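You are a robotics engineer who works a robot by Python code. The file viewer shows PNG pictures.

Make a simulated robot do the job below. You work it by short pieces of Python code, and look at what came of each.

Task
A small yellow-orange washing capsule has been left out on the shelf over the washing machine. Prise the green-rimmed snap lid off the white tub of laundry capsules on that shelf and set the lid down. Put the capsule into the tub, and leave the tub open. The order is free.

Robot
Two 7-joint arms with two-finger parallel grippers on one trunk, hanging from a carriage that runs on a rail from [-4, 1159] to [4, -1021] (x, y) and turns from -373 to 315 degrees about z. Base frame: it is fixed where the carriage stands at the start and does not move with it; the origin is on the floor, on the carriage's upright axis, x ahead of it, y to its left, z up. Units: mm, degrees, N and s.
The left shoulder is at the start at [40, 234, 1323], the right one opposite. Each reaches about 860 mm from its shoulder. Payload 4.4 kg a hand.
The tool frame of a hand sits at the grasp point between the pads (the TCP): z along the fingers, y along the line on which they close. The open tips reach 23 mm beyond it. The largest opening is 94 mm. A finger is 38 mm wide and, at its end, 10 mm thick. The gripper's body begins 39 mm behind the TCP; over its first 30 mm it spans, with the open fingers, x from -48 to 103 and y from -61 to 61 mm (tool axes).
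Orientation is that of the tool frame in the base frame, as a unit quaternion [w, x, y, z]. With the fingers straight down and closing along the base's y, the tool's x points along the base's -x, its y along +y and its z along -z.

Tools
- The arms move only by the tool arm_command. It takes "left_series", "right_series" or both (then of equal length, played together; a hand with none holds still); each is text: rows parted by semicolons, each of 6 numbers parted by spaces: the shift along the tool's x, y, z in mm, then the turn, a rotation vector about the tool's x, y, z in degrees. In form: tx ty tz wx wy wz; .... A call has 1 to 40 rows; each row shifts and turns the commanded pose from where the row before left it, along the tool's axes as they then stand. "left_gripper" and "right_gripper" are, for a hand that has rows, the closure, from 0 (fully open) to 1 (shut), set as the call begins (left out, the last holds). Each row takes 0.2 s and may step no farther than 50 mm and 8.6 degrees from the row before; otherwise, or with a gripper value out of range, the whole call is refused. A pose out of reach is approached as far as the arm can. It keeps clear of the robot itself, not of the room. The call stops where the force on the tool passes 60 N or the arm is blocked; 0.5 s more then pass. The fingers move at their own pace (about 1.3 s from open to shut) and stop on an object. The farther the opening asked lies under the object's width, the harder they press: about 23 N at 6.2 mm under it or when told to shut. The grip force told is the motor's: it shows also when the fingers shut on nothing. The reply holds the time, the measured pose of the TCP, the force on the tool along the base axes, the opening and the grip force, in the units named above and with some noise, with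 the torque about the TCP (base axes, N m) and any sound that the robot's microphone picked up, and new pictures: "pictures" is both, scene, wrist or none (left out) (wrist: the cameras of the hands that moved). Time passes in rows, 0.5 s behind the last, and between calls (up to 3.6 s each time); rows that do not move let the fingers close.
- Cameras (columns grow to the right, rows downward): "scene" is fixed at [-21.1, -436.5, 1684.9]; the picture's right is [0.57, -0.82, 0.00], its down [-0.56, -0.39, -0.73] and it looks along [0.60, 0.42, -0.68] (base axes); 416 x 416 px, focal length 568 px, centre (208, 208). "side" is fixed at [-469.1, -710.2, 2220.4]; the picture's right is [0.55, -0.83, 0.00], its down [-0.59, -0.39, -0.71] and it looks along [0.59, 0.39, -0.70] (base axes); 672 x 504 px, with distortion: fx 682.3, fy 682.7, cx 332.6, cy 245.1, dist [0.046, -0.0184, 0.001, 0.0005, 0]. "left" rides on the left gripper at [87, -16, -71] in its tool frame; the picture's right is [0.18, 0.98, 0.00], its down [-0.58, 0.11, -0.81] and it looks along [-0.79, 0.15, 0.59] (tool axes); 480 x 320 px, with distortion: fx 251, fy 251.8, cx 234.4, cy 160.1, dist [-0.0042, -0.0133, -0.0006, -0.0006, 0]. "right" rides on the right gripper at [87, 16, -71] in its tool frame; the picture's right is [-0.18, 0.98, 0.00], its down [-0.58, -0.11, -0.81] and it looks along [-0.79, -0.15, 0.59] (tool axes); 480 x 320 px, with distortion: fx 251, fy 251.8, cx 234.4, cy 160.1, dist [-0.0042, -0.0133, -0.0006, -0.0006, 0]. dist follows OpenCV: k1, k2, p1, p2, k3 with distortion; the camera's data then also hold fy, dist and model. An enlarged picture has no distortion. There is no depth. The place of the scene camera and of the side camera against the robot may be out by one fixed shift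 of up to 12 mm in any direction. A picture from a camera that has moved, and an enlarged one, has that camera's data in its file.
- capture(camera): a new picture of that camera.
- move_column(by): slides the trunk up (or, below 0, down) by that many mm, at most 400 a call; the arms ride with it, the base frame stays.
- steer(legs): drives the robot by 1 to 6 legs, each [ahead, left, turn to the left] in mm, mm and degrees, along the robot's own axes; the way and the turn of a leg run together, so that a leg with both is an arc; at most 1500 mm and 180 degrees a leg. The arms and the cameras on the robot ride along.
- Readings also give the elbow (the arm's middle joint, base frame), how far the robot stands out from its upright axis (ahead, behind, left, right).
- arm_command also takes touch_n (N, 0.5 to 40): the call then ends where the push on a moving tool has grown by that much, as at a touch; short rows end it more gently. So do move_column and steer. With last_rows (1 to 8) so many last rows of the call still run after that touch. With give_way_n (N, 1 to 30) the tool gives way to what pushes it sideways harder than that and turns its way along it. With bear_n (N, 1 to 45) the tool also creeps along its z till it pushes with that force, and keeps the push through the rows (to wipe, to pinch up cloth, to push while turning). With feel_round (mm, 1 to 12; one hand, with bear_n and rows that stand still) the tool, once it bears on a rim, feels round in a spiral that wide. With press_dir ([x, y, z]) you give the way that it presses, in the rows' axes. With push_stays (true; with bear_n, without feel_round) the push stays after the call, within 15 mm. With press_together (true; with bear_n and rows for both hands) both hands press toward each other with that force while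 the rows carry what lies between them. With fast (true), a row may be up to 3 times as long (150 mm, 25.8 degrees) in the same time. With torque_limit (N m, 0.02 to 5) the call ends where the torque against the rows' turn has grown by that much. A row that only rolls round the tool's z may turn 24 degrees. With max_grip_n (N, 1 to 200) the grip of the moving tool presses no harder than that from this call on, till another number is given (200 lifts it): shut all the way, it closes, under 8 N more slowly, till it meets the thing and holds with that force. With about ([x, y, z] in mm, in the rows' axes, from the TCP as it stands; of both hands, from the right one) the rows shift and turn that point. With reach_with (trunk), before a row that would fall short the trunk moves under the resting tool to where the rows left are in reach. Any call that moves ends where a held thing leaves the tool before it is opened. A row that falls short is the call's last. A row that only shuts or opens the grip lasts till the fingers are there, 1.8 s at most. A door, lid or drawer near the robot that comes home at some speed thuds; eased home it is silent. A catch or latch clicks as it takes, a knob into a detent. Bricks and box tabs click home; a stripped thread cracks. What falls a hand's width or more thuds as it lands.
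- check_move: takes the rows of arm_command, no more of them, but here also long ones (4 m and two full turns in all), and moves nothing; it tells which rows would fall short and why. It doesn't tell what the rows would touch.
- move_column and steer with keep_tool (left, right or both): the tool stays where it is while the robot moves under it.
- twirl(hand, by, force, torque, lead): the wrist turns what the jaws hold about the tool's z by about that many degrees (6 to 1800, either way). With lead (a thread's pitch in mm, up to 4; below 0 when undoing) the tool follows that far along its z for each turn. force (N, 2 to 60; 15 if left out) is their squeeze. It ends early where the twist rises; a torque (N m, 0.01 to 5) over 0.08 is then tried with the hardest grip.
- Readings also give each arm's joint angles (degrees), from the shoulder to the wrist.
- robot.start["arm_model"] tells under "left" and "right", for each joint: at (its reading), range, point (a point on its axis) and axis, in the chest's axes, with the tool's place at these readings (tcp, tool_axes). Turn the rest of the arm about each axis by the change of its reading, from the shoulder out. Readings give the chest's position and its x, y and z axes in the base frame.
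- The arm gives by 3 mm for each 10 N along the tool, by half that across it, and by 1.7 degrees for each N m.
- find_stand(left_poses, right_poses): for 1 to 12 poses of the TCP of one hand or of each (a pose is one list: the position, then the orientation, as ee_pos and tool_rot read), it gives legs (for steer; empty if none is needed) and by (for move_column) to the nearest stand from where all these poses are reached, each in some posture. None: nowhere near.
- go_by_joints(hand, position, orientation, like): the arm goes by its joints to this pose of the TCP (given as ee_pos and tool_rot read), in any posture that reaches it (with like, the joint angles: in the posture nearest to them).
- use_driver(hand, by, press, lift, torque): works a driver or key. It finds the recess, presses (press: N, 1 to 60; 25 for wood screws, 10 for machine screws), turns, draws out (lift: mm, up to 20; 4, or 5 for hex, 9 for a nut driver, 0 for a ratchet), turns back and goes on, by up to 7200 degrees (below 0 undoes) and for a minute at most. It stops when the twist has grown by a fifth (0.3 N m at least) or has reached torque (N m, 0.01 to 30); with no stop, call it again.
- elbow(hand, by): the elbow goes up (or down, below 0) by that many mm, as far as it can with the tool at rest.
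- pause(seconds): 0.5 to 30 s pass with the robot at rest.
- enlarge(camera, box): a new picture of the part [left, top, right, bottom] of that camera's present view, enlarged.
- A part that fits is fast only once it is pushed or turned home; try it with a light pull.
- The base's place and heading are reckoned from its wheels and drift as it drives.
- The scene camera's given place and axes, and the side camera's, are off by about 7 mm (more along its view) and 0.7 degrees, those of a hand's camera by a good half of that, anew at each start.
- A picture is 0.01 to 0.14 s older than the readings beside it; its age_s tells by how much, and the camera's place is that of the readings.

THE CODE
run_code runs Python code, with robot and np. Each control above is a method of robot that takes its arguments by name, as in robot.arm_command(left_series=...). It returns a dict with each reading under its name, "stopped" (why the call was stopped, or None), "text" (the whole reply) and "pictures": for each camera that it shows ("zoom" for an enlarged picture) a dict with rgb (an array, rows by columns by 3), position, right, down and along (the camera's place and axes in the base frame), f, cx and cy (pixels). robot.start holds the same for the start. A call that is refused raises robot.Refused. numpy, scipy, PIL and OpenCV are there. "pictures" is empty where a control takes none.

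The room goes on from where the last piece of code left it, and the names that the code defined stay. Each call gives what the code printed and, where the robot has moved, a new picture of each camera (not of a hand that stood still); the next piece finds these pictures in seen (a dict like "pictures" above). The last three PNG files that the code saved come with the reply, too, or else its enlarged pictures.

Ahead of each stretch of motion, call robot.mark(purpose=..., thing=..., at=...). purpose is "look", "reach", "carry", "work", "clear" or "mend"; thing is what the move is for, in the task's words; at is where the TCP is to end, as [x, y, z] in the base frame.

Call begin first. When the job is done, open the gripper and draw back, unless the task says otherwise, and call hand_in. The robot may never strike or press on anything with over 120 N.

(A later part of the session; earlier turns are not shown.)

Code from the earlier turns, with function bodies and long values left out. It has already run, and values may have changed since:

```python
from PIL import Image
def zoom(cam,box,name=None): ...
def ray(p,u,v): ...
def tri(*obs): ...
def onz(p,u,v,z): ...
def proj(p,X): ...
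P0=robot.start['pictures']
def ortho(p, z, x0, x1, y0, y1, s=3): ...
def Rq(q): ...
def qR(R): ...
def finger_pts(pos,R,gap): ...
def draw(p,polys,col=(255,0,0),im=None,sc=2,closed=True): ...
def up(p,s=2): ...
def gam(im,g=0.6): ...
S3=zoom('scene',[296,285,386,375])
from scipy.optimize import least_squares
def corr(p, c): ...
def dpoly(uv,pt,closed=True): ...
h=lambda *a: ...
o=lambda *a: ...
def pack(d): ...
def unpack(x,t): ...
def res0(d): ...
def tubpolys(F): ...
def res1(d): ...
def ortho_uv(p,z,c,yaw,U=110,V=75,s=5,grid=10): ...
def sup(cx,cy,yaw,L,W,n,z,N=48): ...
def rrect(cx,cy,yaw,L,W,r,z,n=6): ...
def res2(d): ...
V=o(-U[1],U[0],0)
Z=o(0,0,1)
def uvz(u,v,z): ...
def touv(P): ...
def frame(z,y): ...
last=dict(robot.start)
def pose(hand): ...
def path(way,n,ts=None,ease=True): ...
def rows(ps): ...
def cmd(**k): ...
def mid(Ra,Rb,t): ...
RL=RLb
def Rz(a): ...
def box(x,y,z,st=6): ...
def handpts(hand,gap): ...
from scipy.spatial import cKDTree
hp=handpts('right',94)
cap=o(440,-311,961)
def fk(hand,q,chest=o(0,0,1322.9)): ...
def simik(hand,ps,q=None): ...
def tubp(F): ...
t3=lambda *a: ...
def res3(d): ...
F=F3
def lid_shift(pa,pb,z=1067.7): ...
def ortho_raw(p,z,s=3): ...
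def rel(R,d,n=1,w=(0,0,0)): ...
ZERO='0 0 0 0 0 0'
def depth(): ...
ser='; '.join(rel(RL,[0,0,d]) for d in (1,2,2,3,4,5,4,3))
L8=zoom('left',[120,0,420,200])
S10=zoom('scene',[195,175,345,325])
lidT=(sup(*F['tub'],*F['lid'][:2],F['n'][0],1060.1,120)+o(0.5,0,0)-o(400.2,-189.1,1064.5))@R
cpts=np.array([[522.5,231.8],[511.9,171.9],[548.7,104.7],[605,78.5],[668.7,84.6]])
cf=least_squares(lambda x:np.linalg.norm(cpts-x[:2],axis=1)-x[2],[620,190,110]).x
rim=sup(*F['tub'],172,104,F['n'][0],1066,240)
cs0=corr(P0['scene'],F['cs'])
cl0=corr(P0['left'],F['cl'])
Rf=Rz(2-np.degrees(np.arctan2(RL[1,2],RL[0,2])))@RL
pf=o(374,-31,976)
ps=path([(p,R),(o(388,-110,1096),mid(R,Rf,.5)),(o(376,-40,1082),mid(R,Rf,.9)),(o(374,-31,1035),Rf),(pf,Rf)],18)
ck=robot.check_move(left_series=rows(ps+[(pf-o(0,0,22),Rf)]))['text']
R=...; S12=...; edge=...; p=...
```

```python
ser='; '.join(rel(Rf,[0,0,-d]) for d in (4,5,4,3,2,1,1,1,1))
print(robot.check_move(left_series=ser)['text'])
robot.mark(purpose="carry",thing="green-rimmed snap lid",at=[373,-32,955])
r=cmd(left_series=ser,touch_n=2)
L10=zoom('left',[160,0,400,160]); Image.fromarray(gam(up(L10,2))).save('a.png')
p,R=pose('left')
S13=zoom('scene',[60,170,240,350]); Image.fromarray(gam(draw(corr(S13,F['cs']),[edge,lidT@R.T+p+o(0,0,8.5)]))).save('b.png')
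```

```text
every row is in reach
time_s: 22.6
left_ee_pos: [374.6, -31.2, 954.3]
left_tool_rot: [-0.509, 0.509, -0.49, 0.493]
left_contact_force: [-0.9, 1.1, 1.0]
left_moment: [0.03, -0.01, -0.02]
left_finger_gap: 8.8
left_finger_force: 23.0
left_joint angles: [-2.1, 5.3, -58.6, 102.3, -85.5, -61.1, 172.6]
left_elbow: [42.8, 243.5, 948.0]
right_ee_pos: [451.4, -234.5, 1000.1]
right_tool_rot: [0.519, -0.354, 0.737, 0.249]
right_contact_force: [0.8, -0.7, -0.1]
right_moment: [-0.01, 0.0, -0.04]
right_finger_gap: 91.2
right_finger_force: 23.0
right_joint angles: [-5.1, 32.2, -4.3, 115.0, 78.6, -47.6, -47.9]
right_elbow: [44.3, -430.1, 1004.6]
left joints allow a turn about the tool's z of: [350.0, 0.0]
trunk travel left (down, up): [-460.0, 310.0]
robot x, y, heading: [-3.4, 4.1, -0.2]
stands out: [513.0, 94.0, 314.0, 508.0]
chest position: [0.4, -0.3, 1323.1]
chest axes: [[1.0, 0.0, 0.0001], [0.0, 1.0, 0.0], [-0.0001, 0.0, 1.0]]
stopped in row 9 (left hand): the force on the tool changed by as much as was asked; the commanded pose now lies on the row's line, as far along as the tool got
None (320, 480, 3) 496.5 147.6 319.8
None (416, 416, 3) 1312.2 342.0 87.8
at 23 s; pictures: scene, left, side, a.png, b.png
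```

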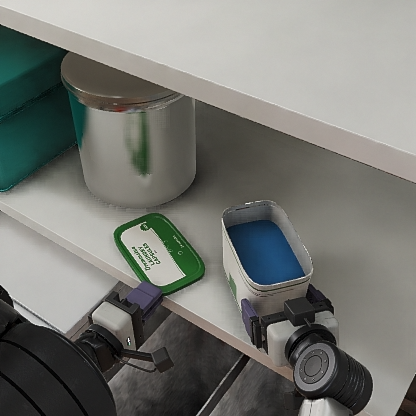

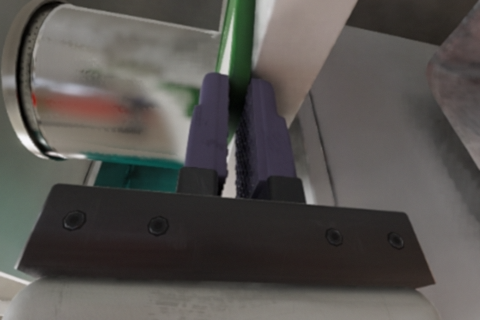

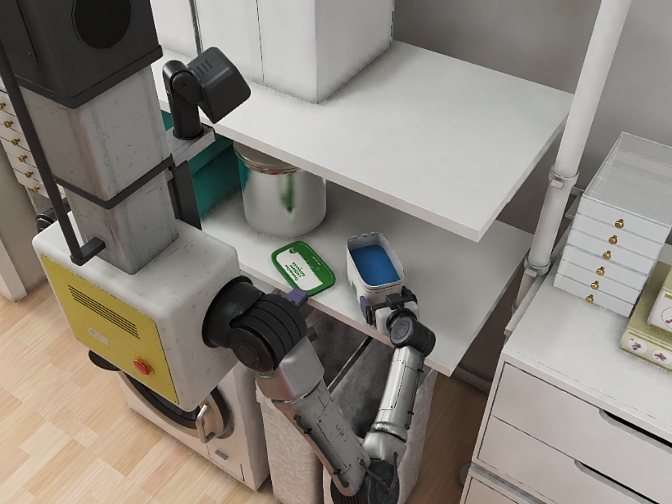

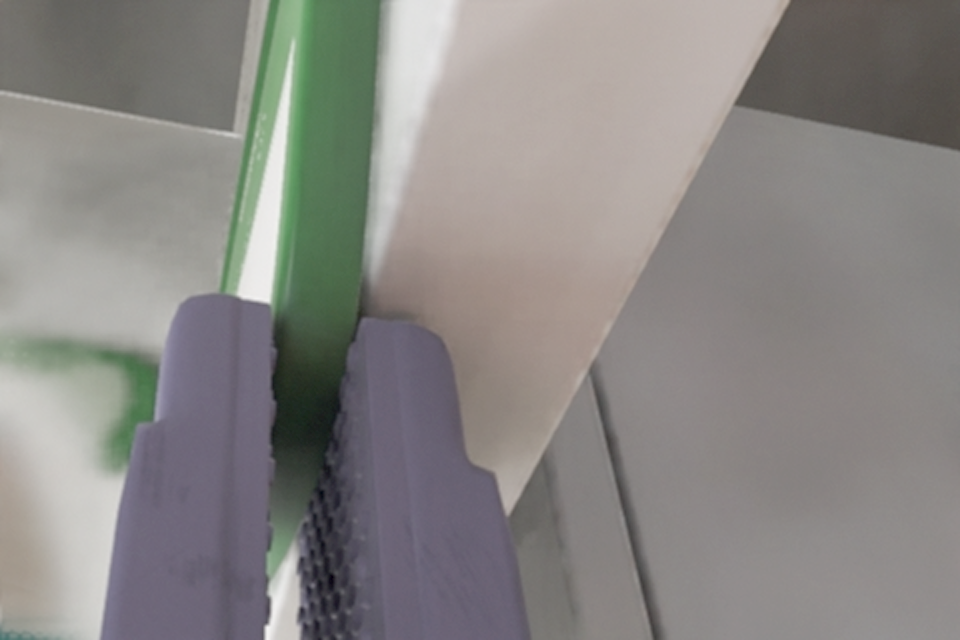

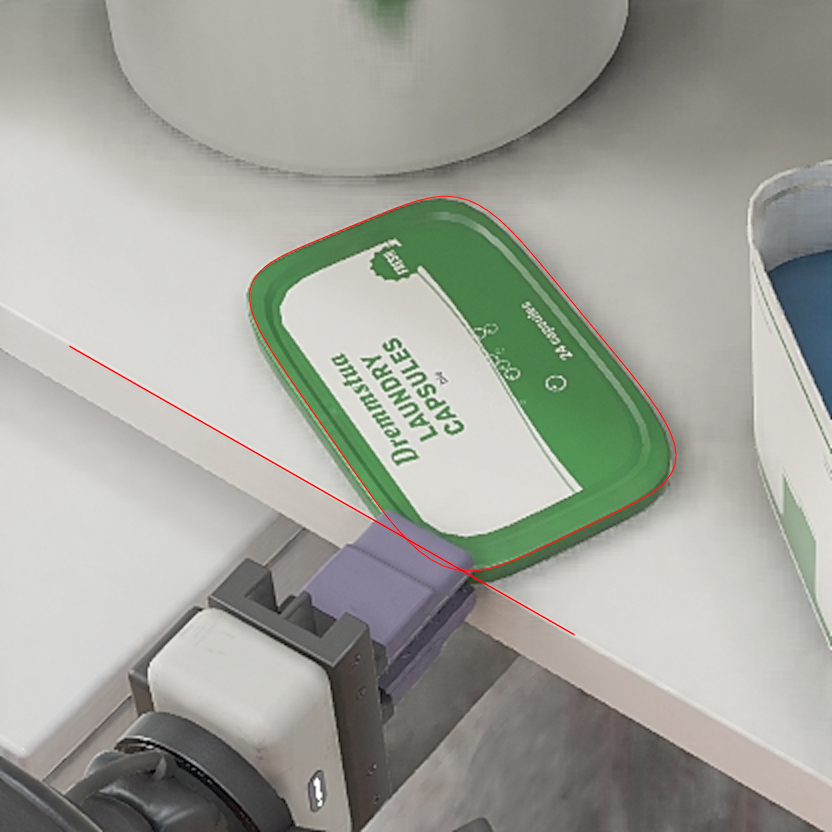

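```python
cS=corr(S12,F['cs'])
for z in (1010,1015,1020,1025): print(z,touv(onz(cS,*h(270,183),z)),touv(onz(cS,*h(555,352),z)))
print('rim',touv(onz(cS,*h(280,66),1066)),touv(onz(cS,*h(590,265),1066)),touv(onz(cS,*h(520,532),1066)),touv(onz(cS,*h(205,350),1066)))
pl,Rl=pose('left'); pr,Rr=pose('right')
RC=frame(-Z,o(np.cos(np.radians(124)),np.sin(np.radians(124)),0))
pC=o(440.2,-311.2,976)
pmid=uvz(-132,-6,1024); Rmid=mid(Rr,RC,0.2)
psR=[(pr,Rr)]*3+path([(pr,Rr),(uvz(-110,-0.7,1010),Rr),(pmid,Rmid)],7)
psL=[(pl,Rl)]*3+path([(pl,Rl),(pl+o(-18,0,1),Rl),(pl+o(-50,15,50),Rl)],7)
psR2=path([(pmid,Rmid),((pmid+pC)/2*o(1,1,0)+o(-3,-3,1028),mid(Rmid,RC,.55)),(pC+o(0,0,32),RC)],11)
body=np.vstack([sup(*F['tub'],158+12*f,96+7*f,F['n'][0],952+114*f,200) for f in np.linspace(0,1,30)]); bt=cKDTree(body)
for pp,RR in psR[3:]+psR2:
    W=hp@RR.T+pp
    dsh=np.linalg.norm(np.maximum(np.c_[402.6-W[:,0],W[:,2]-951,929-W[:,2]],0),axis=1).min()
    dc=np.linalg.norm(np.maximum(np.c_[np.linalg.norm(W[:,:2]-cap[:2],axis=1)-21,W[:,2]-971.5],0),axis=1).min()
    print(round(dsh),round(dc),round(bt.query(W)[0].min()),end=' | ')
full=psR+psR2[1:]+[(pC,RC)]
ck=robot.check_move(right_series=rows(full),left_series=rows(psL+[psL[-1]]*(len(full)-len(psL))))['text']; print(ck)
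if ck.startswith('every row'):
    robot.mark(purpose="clear",thing="green-rimmed snap lid and white tub",at=psL[-1][0].tolist())
    r=cmd(left_series=rows(psL),right_series=rows(psR),left_gripper=0.65,right_gripper=0.0)
```

```text
1010 [  96.87   -4.96 1010.  ] [  13.42  -58.05 1010.  ]
1015 [  92.03   -3.08 1015.  ] [   9.26  -55.75 1015.  ]
1020 [  87.26   -1.15 1020.  ] [   5.09  -53.45 1020.  ]
1025 [  82.55    0.71 1025.  ] [   0.93  -51.16 1025.  ]
rim [  85.7    -1.12 1066.  ] [  -7.54  -52.59 1066.  ] [ -84.61   -2.18 1066.  ] [  -8.52   51.14 1066.  ]
5 14 1 | 11 16 1 | 18 21 5 | 26 22 10 | 36 24 14 | 40 23 18 | 42 23 20 | 43 23 20 | 43 23 20 | 43 23 20 | 44 23 21 | 44 24 22 | 44 24 24 | 45 25 25 | 46 27 27 | 45 29 28 | 42 29 25 | 39 29 19 | 36 29 17 | 34 29 15 | every row is in reach
time_s: 25.7
left_ee_pos: [323.7, -16.8, 1004.1]
left_tool_rot: [0.51, -0.509, 0.49, -0.491]
left_contact_force: [0.4, 0.0, 0.3]
left_moment: [-0.01, 0.01, -0.02]
left_finger_gap: 32.5
left_finger_force: 0.1
left_joint angles: [-7.8, 7.9, -61.1, 115.8, -85.6, -63.6, 163.3]
left_elbow: [2.6, 261.1, 947.5]
right_ee_pos: [424.8, -276.2, 1024.5]
right_tool_rot: [0.427, -0.35, 0.809, 0.204]
right_contact_force: [-0.8, 0.5, -0.3]
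right_moment: [0.02, -0.01, 0.05]
right_finger_gap: 93.8
right_finger_force: 0.1
right_joint angles: [-7.4, 41.6, -0.6, 123.4, 69.6, -56.5, -28.3]
right_elbow: [35.1, -482.7, 1039.1]
left joints allow a turn about the tool's z of: [340.0, -10.0]
right joints allow a turn about the tool's z of: [230.0, -160.0]
trunk travel left (down, up): [-460.0, 310.0]
robot x, y, heading: [-3.4, 4.1, -0.2]
stands out: [486.0, 94.0, 336.0, 564.0]
chest position: [0.2, -0.3, 1322.8]
chest axes: [[1.0, 0.0, -0.0001], [0.0, 1.0, 0.0], [0.0001, 0.0, 1.0]]
at 26 s; pictures: scene, right, left, side
```

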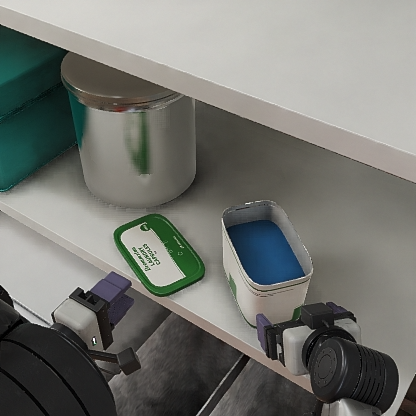

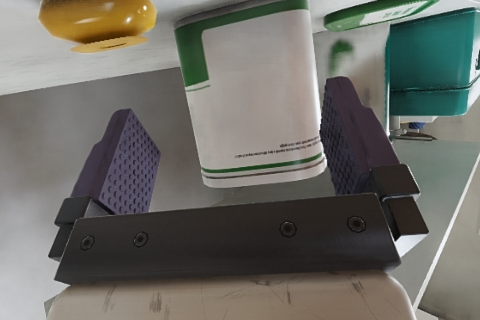

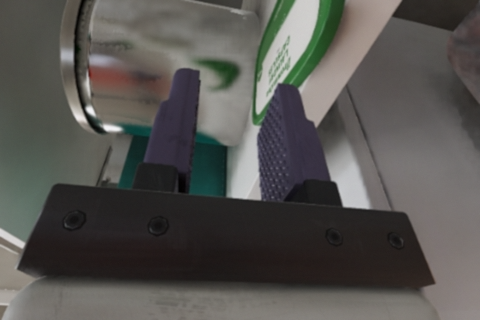

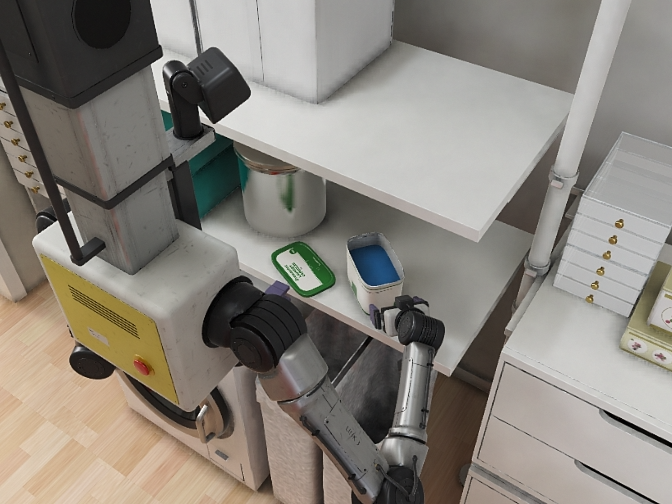

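```python
cRt=corr(seen['right'],F['cr'])
ct_,e=tri((cRt,109,44),(corr(S3,F['cs']),*h(241,613))); print('capsule top',ct_,e)
assert np.linalg.norm(ct_[:2]-pC[:2])<3
pr,Rr=pose('right'); pC=o(440.0,-311.3,976.3)
ps=path([(pr,Rr),((pr+pC)/2*o(1,1,0)+o(-2,-3,1027),mid(Rr,RC,.55)),(pC+o(0,0,28),RC),(pC,RC)],15,ts=[0,.42,.8,1])
robot.mark(purpose="reach",thing="yellow-orange washing capsule",at=pC.tolist())
r=cmd(right_series=rows(ps),right_gripper=0.36)
R5=zoom('right',[120,30,360,190]); Image.fromarray(gam(up(R5))).save('a.png')
```

```text
capsule top [ 441.3 -310.9  969.8] [0.5, 0.5]
time_s: 29.1
left_ee_pos: [323.6, -16.7, 1004.2]
left_tool_rot: [0.509, -0.508, 0.49, -0.493]
left_contact_force: [-0.9, 0.0, 0.1]
left_moment: [-0.03, -0.01, 0.0]
left_finger_gap: 32.5
left_finger_force: 0.0
left_joint angles: [-7.8, 7.9, -61.1, 115.9, -85.6, -63.6, 163.2]
left_elbow: [2.6, 261.1, 947.5]
right_ee_pos: [440.3, -311.5, 978.6]
right_tool_rot: [-0.002, -0.296, 0.955, 0.0]
right_contact_force: [0.3, -0.5, 0.0]
right_moment: [0.0, -0.02, 0.02]
right_finger_gap: 60.1
right_finger_force: 0.1
right_joint angles: [25.7, 48.0, -35.4, 111.6, 54.4, -101.1, 5.9]
right_elbow: [176.2, -503.7, 1094.9]
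right joints allow a turn about the tool's z of: [180.0, -190.0]
trunk travel left (down, up): [-460.0, 310.0]
robot x, y, heading: [-3.4, 4.1, -0.2]
stands out: [495.0, 94.0, 336.0, 585.0]
chest position: [-1.3, -0.2, 1322.3]
chest axes: [[1.0, 0.0, 0.0], [0.0, 1.0, 0.0001], [0.0, -0.0001, 1.0]]
None (320, 480, 3) 499.4 228.3 259.9
at 29 s; pictures: scene, right, side, a.png
```

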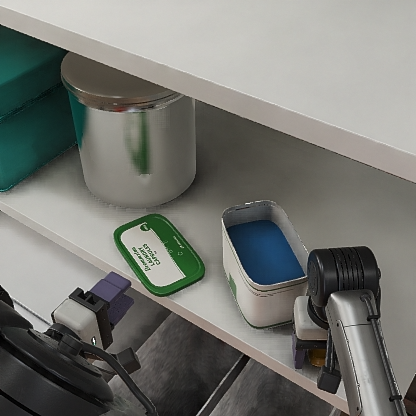

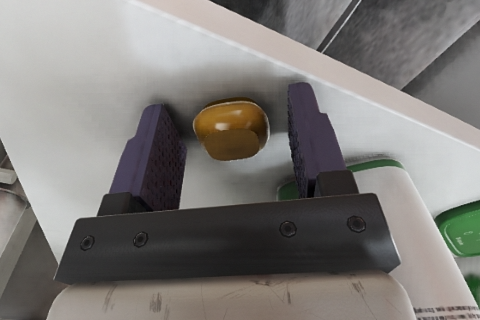

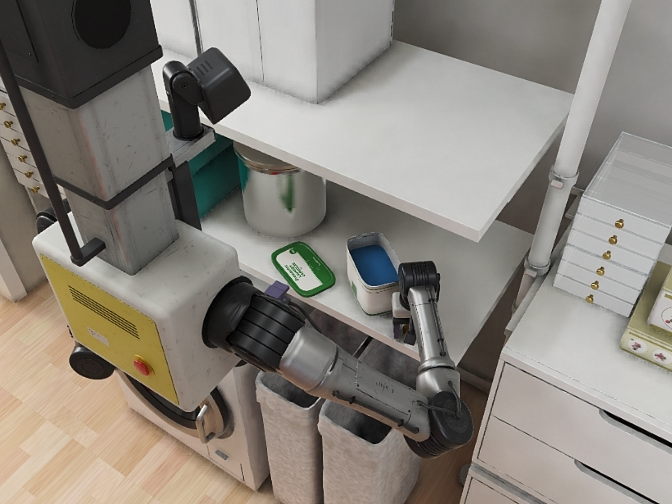

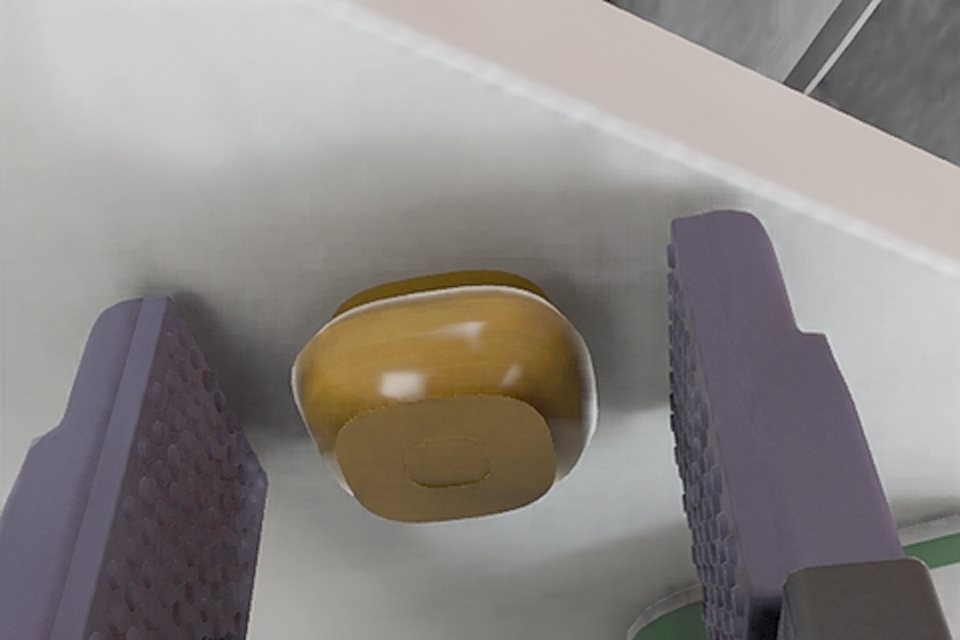

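```python
robot.mark(purpose="reach",thing="yellow-orange washing capsule",at=[440.3,-311.5,975.8])
r=cmd(right_series='0 0 2.8 0 0 0;'+';'.join([ZERO]*5),right_gripper=1.0,max_grip_n=8)
R6=zoom('right',[120,30,360,190]); Image.fromarray(gam(up(R6))).save('a.png')
S14=zoom('scene',[200,192,340,332]); Image.fromarray(gam(draw(corr(S14,F['cs']),[rim]))).save('b.png')
```

```text
time_s: 30.7
left_ee_pos: [323.7, -16.8, 1004.2]
left_tool_rot: [0.509, -0.508, 0.49, -0.493]
left_contact_force: [0.2, 0.1, 0.2]
left_mean force: [0.0, -0.11, -0.08]
left_moment: [0.03, 0.02, -0.05]
left_finger_gap: 32.5
left_finger_force: 0.0
left_joint angles: [-7.8, 7.9, -61.1, 115.9, -85.6, -63.6, 163.2]
left_elbow: [2.6, 261.1, 947.5]
right_ee_pos: [439.1, -310.8, 973.7]
right_tool_rot: [-0.001, -0.296, 0.955, 0.001]
right_contact_force: [-0.5, 0.1, -0.3]
right_mean force: [-0.26, 0.06, 0.14]
right_moment: [0.02, -0.04, 0.0]
right_finger_gap: 40.0
right_finger_force: 0.1
right_joint angles: [25.5, 47.9, -35.5, 111.3, 54.1, -100.7, 5.7]
right_elbow: [176.0, -499.8, 1092.9]
right joints allow a turn about the tool's z of: [180.0, -190.0]
trunk travel left (down, up): [-460.0, 310.0]
robot x, y, heading: [-3.4, 4.1, -0.2]
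stands out: [495.0, 94.0, 336.0, 585.0]
chest position: [-1.3, -0.3, 1322.3]
chest axes: [[1.0, 0.0, 0.0], [0.0, 1.0, 0.0], [0.0, 0.0, 1.0]]
None (320, 480, 3) 499.4 228.3 259.9
None (416, 416, 3) 1687.1 23.8 47.5
at 31 s; pictures: scene, right, side, a.png, b.png
```

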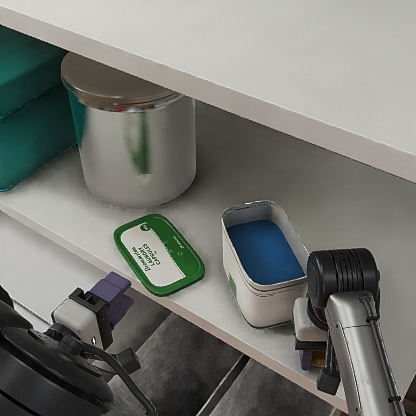

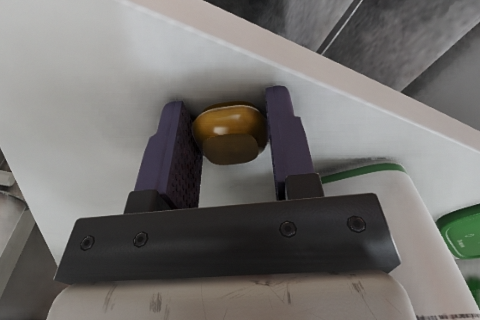

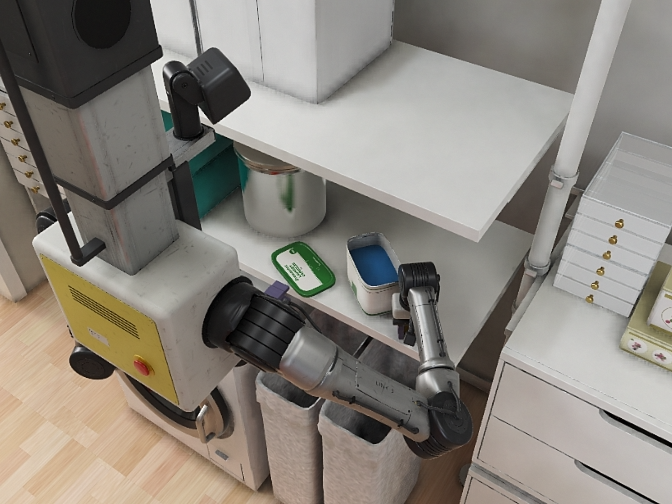

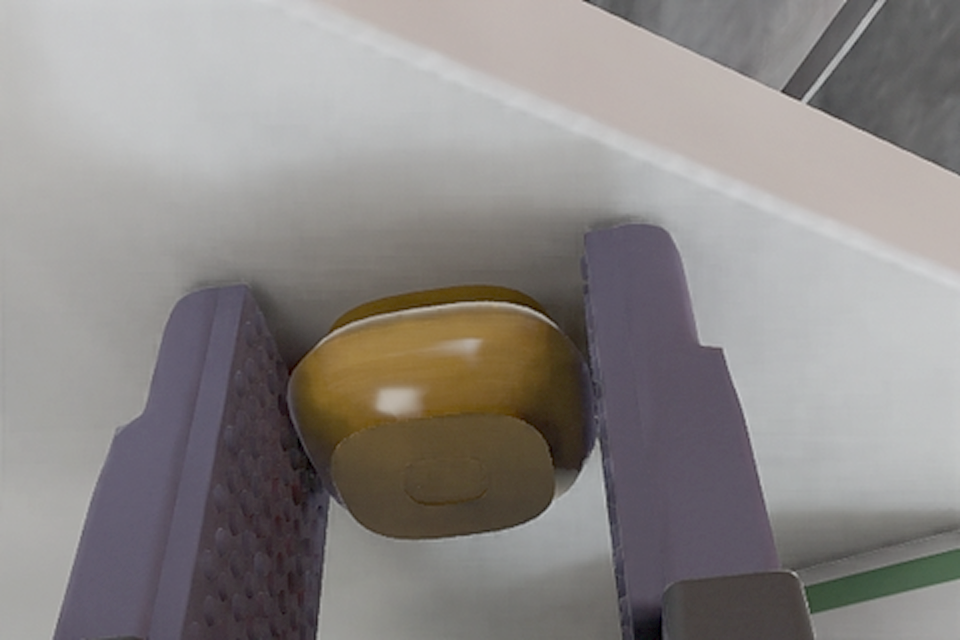

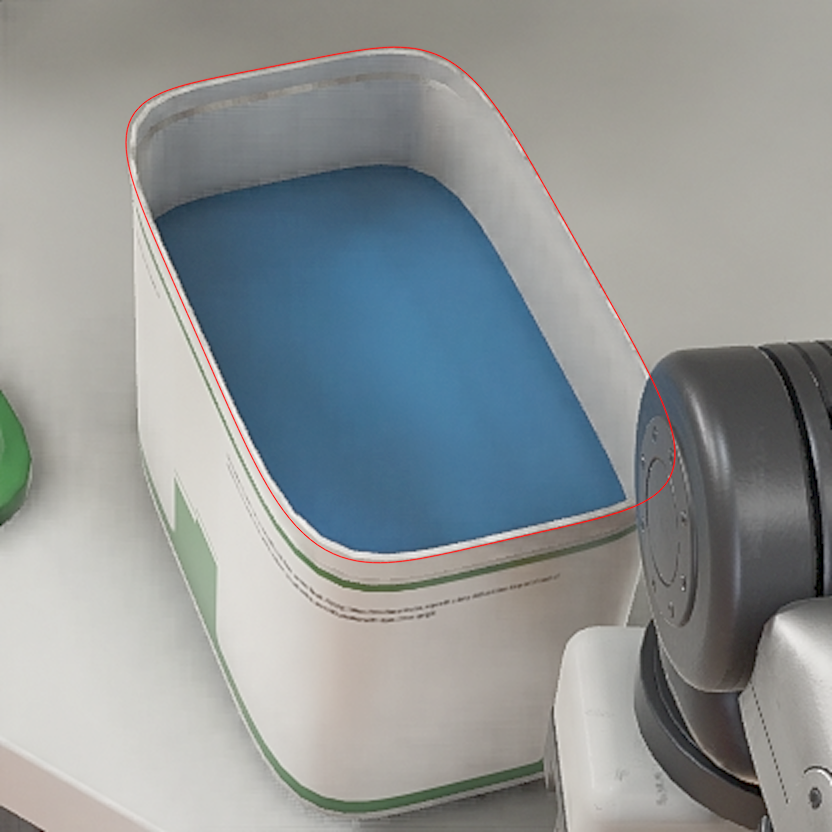

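```python
r=robot.pause(seconds=0.6); last.update(r); print(r['right_finger_gap'],r['right_finger_force'],r['right_ee_pos'])
pr,Rr=pose('right')
RT=frame(-Z,V); pT=uvz(-12,-0.5,1060)
ps=path([(pr,Rr),(pr+o(-1,-1,60),mid(Rr,RT,.15)),(uvz(-132,-32,1103),mid(Rr,RT,.5)),(uvz(-75,-10,1111),mid(Rr,RT,.85)),(uvz(-19,-0.5,1100),RT),(pT,RT)],20)
h40=handpts('right',40)
print([round(bt.query(h40@RR.T+pp)[0].min()) for pp,RR in ps])
ck=robot.check_move(right_series=rows(ps+[(pT-15*Z,RT)]))['text']; print(ck)
if ck.startswith('every row') and r['right_finger_force']>5 and r['right_finger_gap']>28:
    robot.mark(purpose="carry",thing="yellow-orange washing capsule",at=(pT-11*Z).tolist())
    r=cmd(right_series=rows(ps)); print(touv(pose('right')[0]))
    S15=zoom('scene',[200,182,340,322]); Image.fromarray(gam(up(S15))).save('a.png')
```

```text
39.0 6.7 [439.1, -310.8, 973.7]
[15, 16, 16, 16, 16, 20, 33, 35, 33, 29, 24, 20, 21, 22, 22, 26, 25, 22, 21, 18, 17]
every row is in reach
time_s: 35.8
left_ee_pos: [323.6, -16.7, 1004.2]
left_tool_rot: [0.509, -0.508, 0.49, -0.493]
left_contact_force: [-0.9, 0.6, -0.4]
left_moment: [-0.01, 0.0, 0.01]
left_finger_gap: 32.5
left_finger_force: 0.1
left_joint angles: [-7.8, 7.9, -61.1, 115.8, -85.7, -63.6, 163.3]
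left_elbow: [2.6, 261.1, 947.5]
right_ee_pos: [496.0, -179.6, 1060.5]
right_tool_rot: [0.0, -0.429, 0.903, -0.002]
right_contact_force: [-0.3, -0.3, -0.3]
right_moment: [0.0, 0.0, 0.02]
right_finger_gap: 39.2
right_finger_force: 6.0
right_joint angles: [61.4, 39.3, -68.4, 106.4, 69.6, -98.4, 10.5]
right_elbow: [315.7, -447.8, 1183.9]
right joints allow a turn about the tool's z of: [170.0, -180.0]
trunk travel left (down, up): [-460.0, 310.0]
robot x, y, heading: [-3.4, 4.1, -0.2]
stands out: [551.0, 94.0, 336.0, 526.0]
chest position: [0.2, 1.2, 1322.1]
chest axes: [[1.0, 0.0, 0.0], [0.0, 1.0, 0.0001], [0.0, -0.0001, 1.0]]
[ -12.18   -1.24 1060.5 ]
None (416, 416, 3) 1687.1 23.8 77.3
at 36 s; pictures: scene, right, side, a.png
```

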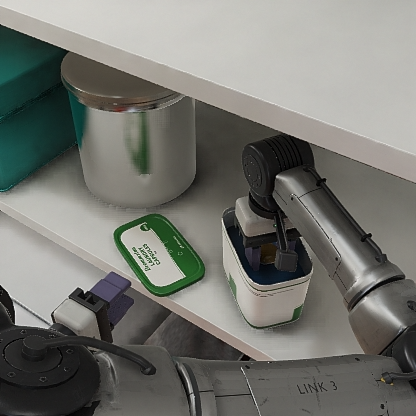

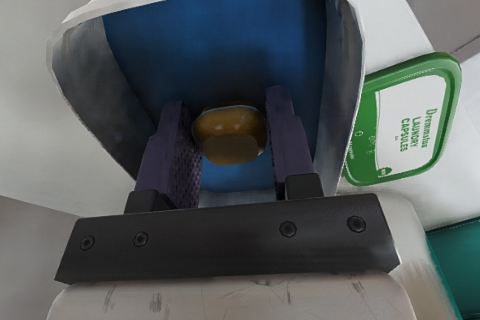

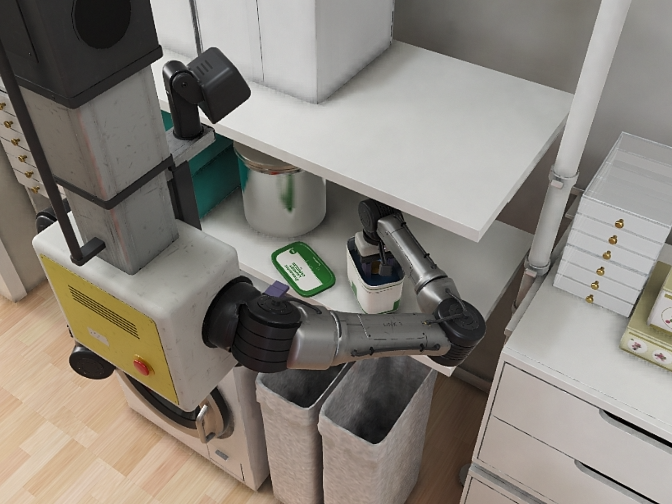

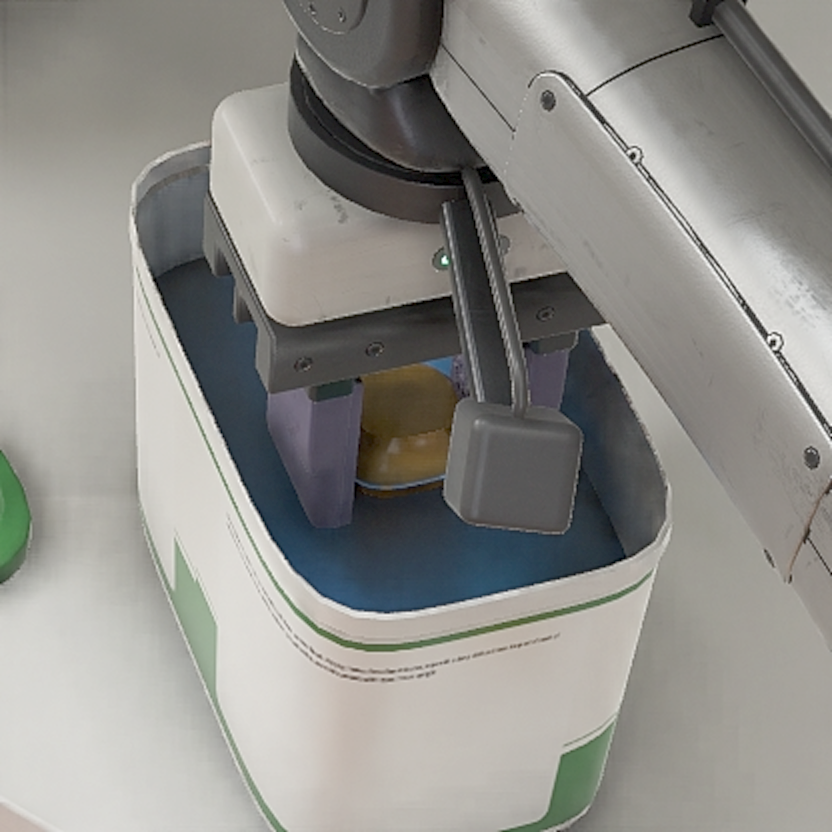

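```python
robot.mark(purpose="carry",thing="yellow-orange washing capsule",at=[496,-179.6,1048.5])
r=cmd(right_series='; '.join(f'0 0 {d} 0 0 0' for d in (3,4,2,2,2,2,2)),touch_n=2)
R7=zoom('right',[120,30,360,190]); Image.fromarray(gam(up(R7))).save('a.png')
```

```text
time_s: 37.5
left_ee_pos: [323.6, -16.8, 1004.2]
left_tool_rot: [0.509, -0.508, 0.49, -0.493]
left_contact_force: [1.2, 0.0, -0.3]
left_moment: [0.03, 0.02, -0.01]
left_finger_gap: 32.5
left_finger_force: 0.1
left_joint angles: [-7.8, 7.9, -61.1, 115.8, -85.7, -63.6, 163.3]
left_elbow: [2.6, 261.1, 947.5]
right_ee_pos: [496.3, -180.3, 1042.1]
right_tool_rot: [0.0, -0.429, 0.903, -0.002]
right_contact_force: [0.0, 0.9, -0.3]
right_moment: [0.0, 0.03, 0.0]
right_finger_gap: 39.2
right_finger_force: 7.0
right_joint angles: [60.1, 39.2, -69.1, 105.6, 68.1, -96.9, 10.0]
right_elbow: [311.4, -449.5, 1178.5]
right joints allow a turn about the tool's z of: [170.0, -180.0]
trunk travel left (down, up): [-460.0, 310.0]
robot x, y, heading: [-3.4, 4.1, -0.2]
stands out: [551.0, 94.0, 336.0, 525.0]
chest position: [0.2, 1.1, 1322.1]
chest axes: [[1.0, 0.0, 0.0], [0.0, 1.0, 0.0], [0.0, 0.0, 1.0]]
None (320, 480, 3) 499.4 228.3 259.9
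at 38 s; pictures: scene, right, side, a.png
```

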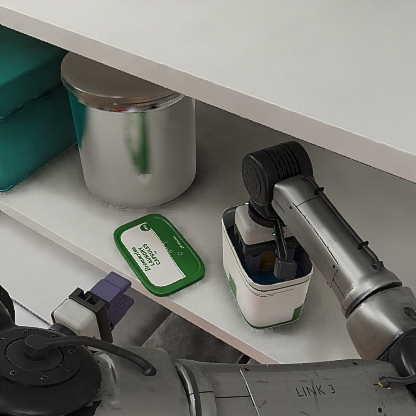

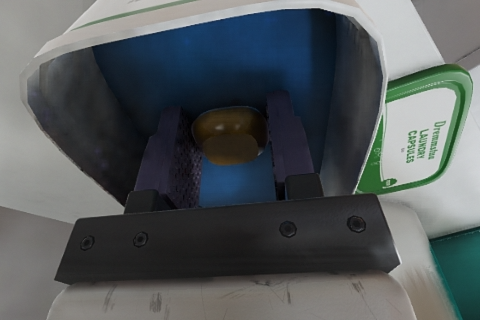

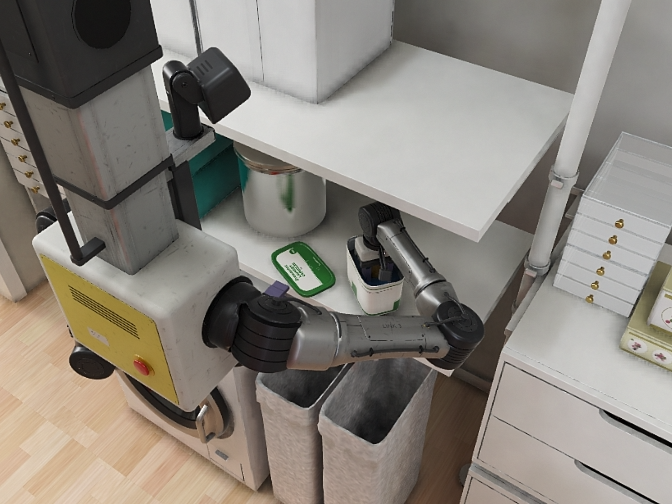

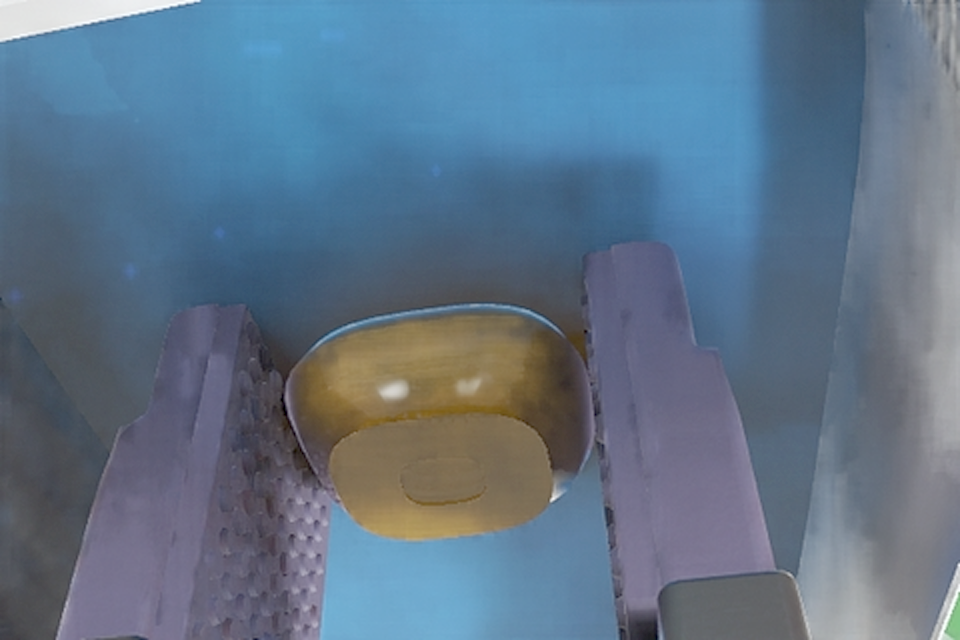

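```python
robot.mark(purpose="carry",thing="yellow-orange washing capsule",at=[496,-180,1032])
r=cmd(right_series='; '.join(f'0 0 {d} 0 0 0' for d in (2,2,2,2,2)),touch_n=2)
R8=zoom('right',[120,30,360,190]); Image.fromarray(gam(up(R8))).save('a.png')
```

```text
time_s: 39.0
left_ee_pos: [323.6, -16.8, 1004.2]
left_tool_rot: [0.509, -0.508, 0.49, -0.493]
left_contact_force: [0.3, 0.7, 0.1]
left_moment: [0.0, 0.0, 0.01]
left_finger_gap: 32.5
left_finger_force: 0.0
left_joint angles: [-7.8, 7.9, -61.1, 115.8, -85.7, -63.6, 163.3]
left_elbow: [2.6, 261.1, 947.5]
right_ee_pos: [495.7, -180.3, 1033.2]
right_tool_rot: [0.0, -0.429, 0.903, -0.002]
right_contact_force: [0.2, -0.1, -0.6]
right_moment: [0.03, 0.02, -0.01]
right_finger_gap: 39.2
right_finger_force: 6.4
right_joint angles: [59.1, 39.2, -69.5, 105.2, 67.1, -95.9, 9.7]
right_elbow: [309.1, -448.1, 1173.0]
right joints allow a turn about the tool's z of: [170.0, -180.0]
trunk travel left (down, up): [-460.0, 310.0]
robot x, y, heading: [-3.4, 4.1, -0.2]
stands out: [550.0, 94.0, 336.0, 525.0]
chest position: [0.1, 1.1, 1322.1]
chest axes: [[1.0, 0.0, -0.0001], [0.0, 1.0, 0.0], [0.0001, 0.0, 1.0]]
None (320, 480, 3) 499.4 228.3 259.9
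at 39 s; pictures: scene, right, side, a.png
```

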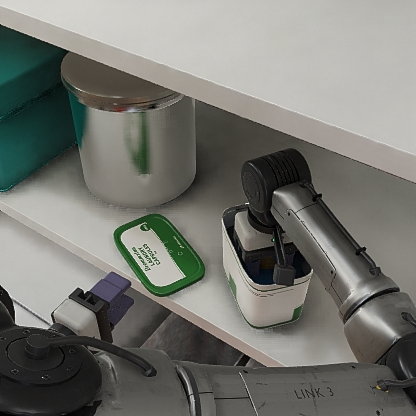

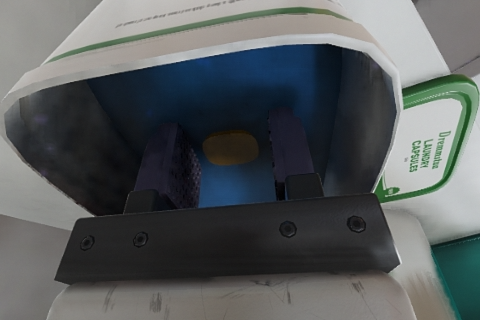

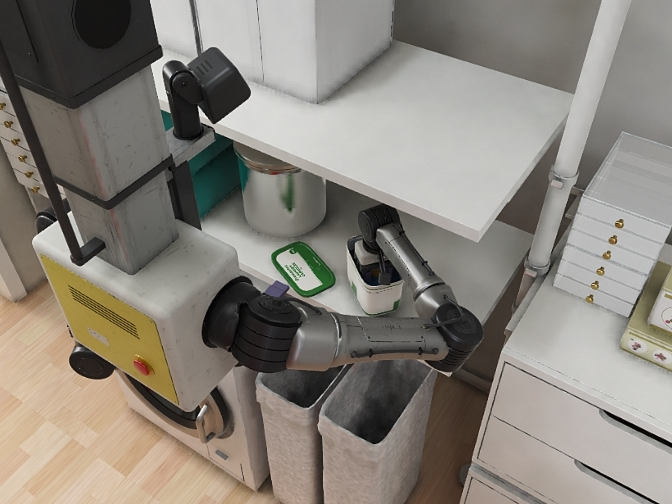

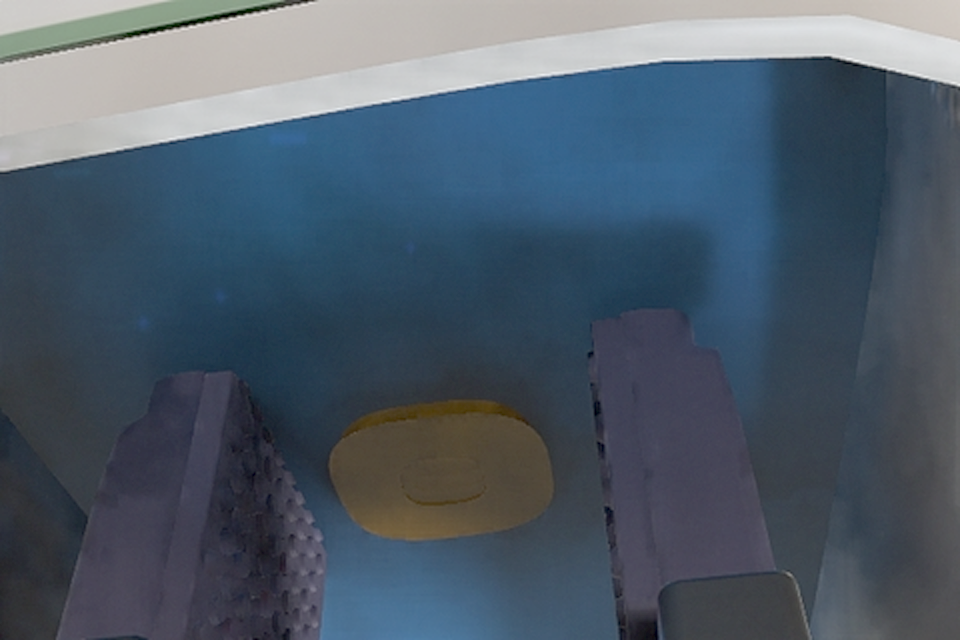

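```python
pr,Rr=pose('right'); pe=o(400,-300,1125)
ps=path([(pr,Rr),(pr+o(0,0,55),Rr),(pr+o(-14,-17,84),Rr),(pe,Rr)],11)
h52=handpts('right',52); print([round(bt.query(h52@RR.T+pp)[0].min()) for pp,RR in ps])
ck=robot.check_move(right_series=rows(ps))['text']; print(ck)
robot.mark(purpose="clear",thing="yellow-orange washing capsule",at=pe.tolist())
r=cmd(right_series=';'.join([ZERO]*2),right_gripper=0.45,pictures='wrist')
Image.fromarray(gam(up(r['pictures']['right']))).save('a.png')
if ck.startswith('every row') and r['right_finger_gap']>47:
    r=cmd(right_series=rows(ps))
    S16=zoom('scene',[95,160,345,410]); Image.fromarray(gam(draw(corr(S16,F['cs']),[rim]))).save('b.png')
    D5=zoom('side',[250,200,450,350],'c.png')
```

```text
[6, 10, 10, 14, 22, 32, 32, 34, 35, 45, 59, 72]
every row is in reach
time_s: 40.0
left_ee_pos: [323.7, -16.8, 1004.2]
left_tool_rot: [0.509, -0.508, 0.49, -0.493]
left_contact_force: [0.0, 0.7, 0.4]
left_mean force: [-0.04, -0.13, -0.2]
left_moment: [0.01, -0.01, 0.01]
left_finger_gap: 32.5
left_finger_force: 0.1
left_joint angles: [-7.8, 7.9, -61.1, 115.8, -85.7, -63.6, 163.3]
left_elbow: [2.6, 261.1, 947.5]
right_ee_pos: [496.0, -180.3, 1033.2]
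right_tool_rot: [0.0, -0.429, 0.903, -0.002]
right_contact_force: [0.6, -0.9, 0.3]
right_mean force: [-0.01, -0.07, 0.03]
right_moment: [0.03, -0.01, -0.03]
right_finger_gap: 51.9
right_finger_force: 0.1
right_joint angles: [59.1, 39.2, -69.5, 105.1, 67.1, -95.9, 9.7]
right_elbow: [309.1, -448.1, 1173.0]
right joints allow a turn about the tool's z of: [170.0, -180.0]
trunk travel left (down, up): [-460.0, 310.0]
robot x, y, heading: [-3.4, 4.1, -0.2]
stands out: [550.0, 94.0, 336.0, 525.0]
chest position: [0.2, 1.1, 1322.1]
chest axes: [[1.0, 0.0, 0.0], [0.0, 1.0, 0.0], [0.0, 0.0, 1.0]]
time_s: 42.7
left_ee_pos: [323.7, -16.8, 1004.2]
left_tool_rot: [0.509, -0.508, 0.49, -0.493]
left_contact_force: [0.8, 0.1, -0.7]
left_moment: [0.01, 0.02, 0.01]
left_finger_gap: 32.5
left_finger_force: 0.1
left_joint angles: [-7.8, 7.9, -61.1, 115.8, -85.6, -63.6, 163.3]
left_elbow: [2.6, 261.1, 947.5]
right_ee_pos: [402.3, -301.0, 1123.4]
right_tool_rot: [0.001, -0.429, 0.903, -0.001]
right_contact_force: [-0.2, 0.5, 0.6]
right_moment: [0.02, 0.01, 0.03]
right_finger_gap: 51.9
right_finger_force: 0.0
right_joint angles: [63.5, 65.2, -65.4, 127.3, 81.4, -96.8, 8.3]
right_elbow: [209.9, -559.2, 1252.0]
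right joints allow a turn about the tool's z of: [160.0, -180.0]
trunk travel left (down, up): [-460.0, 310.0]
robot x, y, heading: [-3.4, 4.1, -0.2]
stands out: [456.0, 94.0, 336.0, 638.0]
chest position: [0.2, 1.1, 1322.0]
chest axes: [[1.0, 0.0001, 0.0], [-0.0001, 1.0, 0.0], [0.0, 0.0, 1.0]]
None (416, 416, 3) 944.8 188.0 79.9
c.png (506, 672, 3) 2295.4 277.6 152.3
at 43 s; pictures: scene, right, side, a.png, b.png, c.png
```

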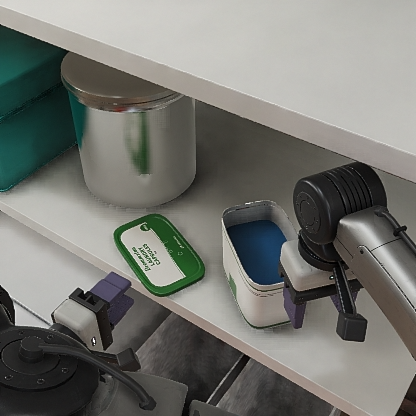

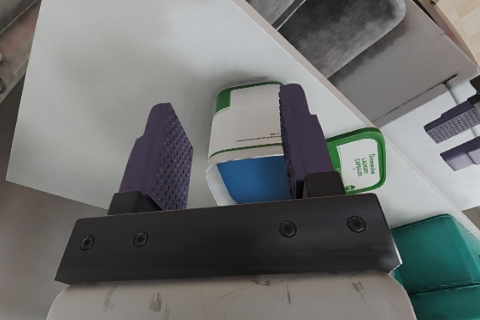

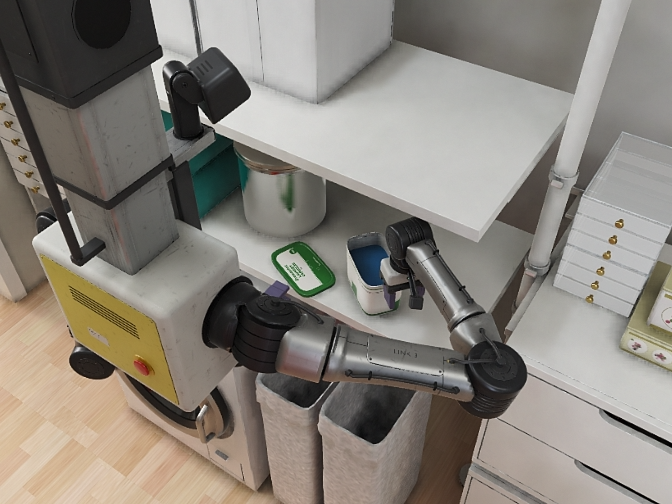

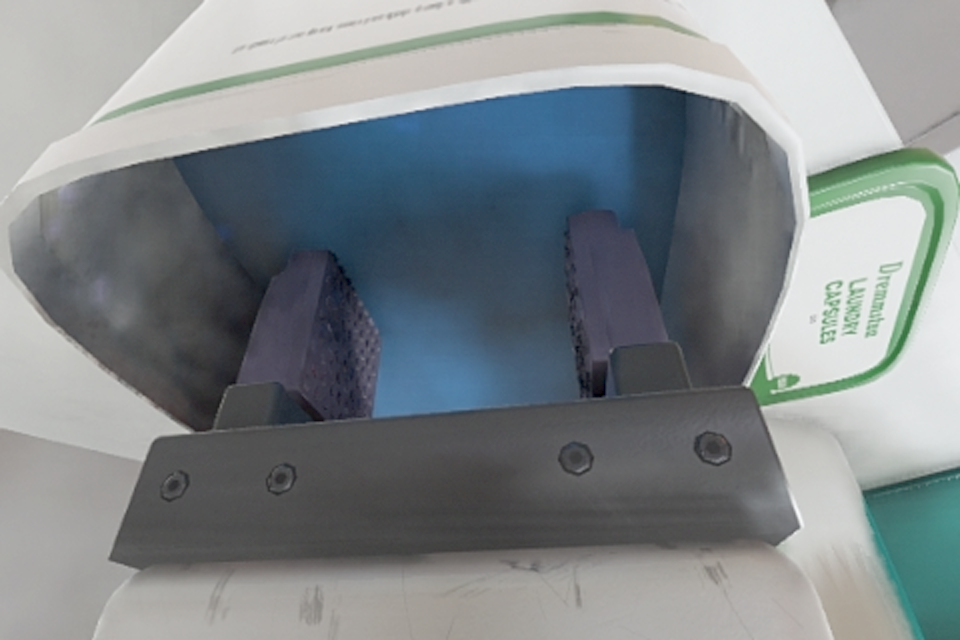

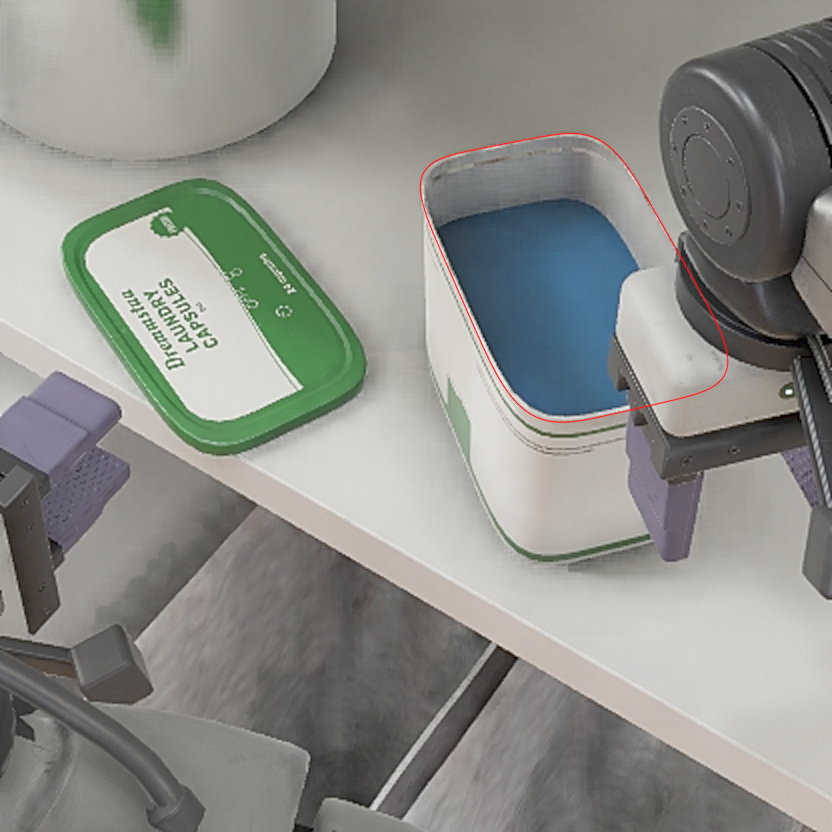

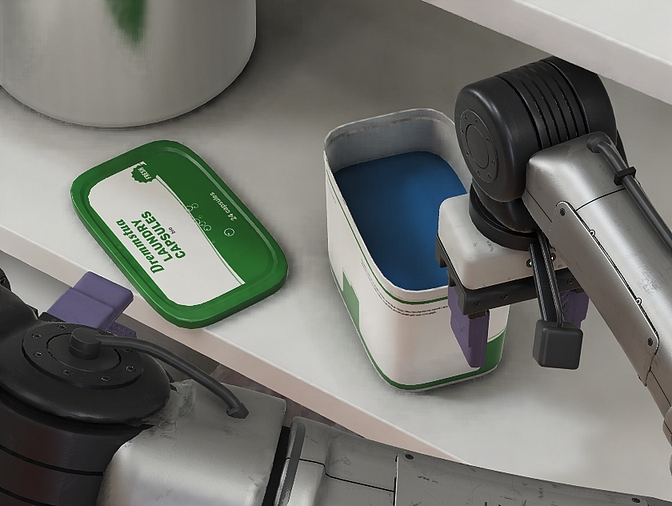

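Request:
hand_in()

```text
Handed in.
```

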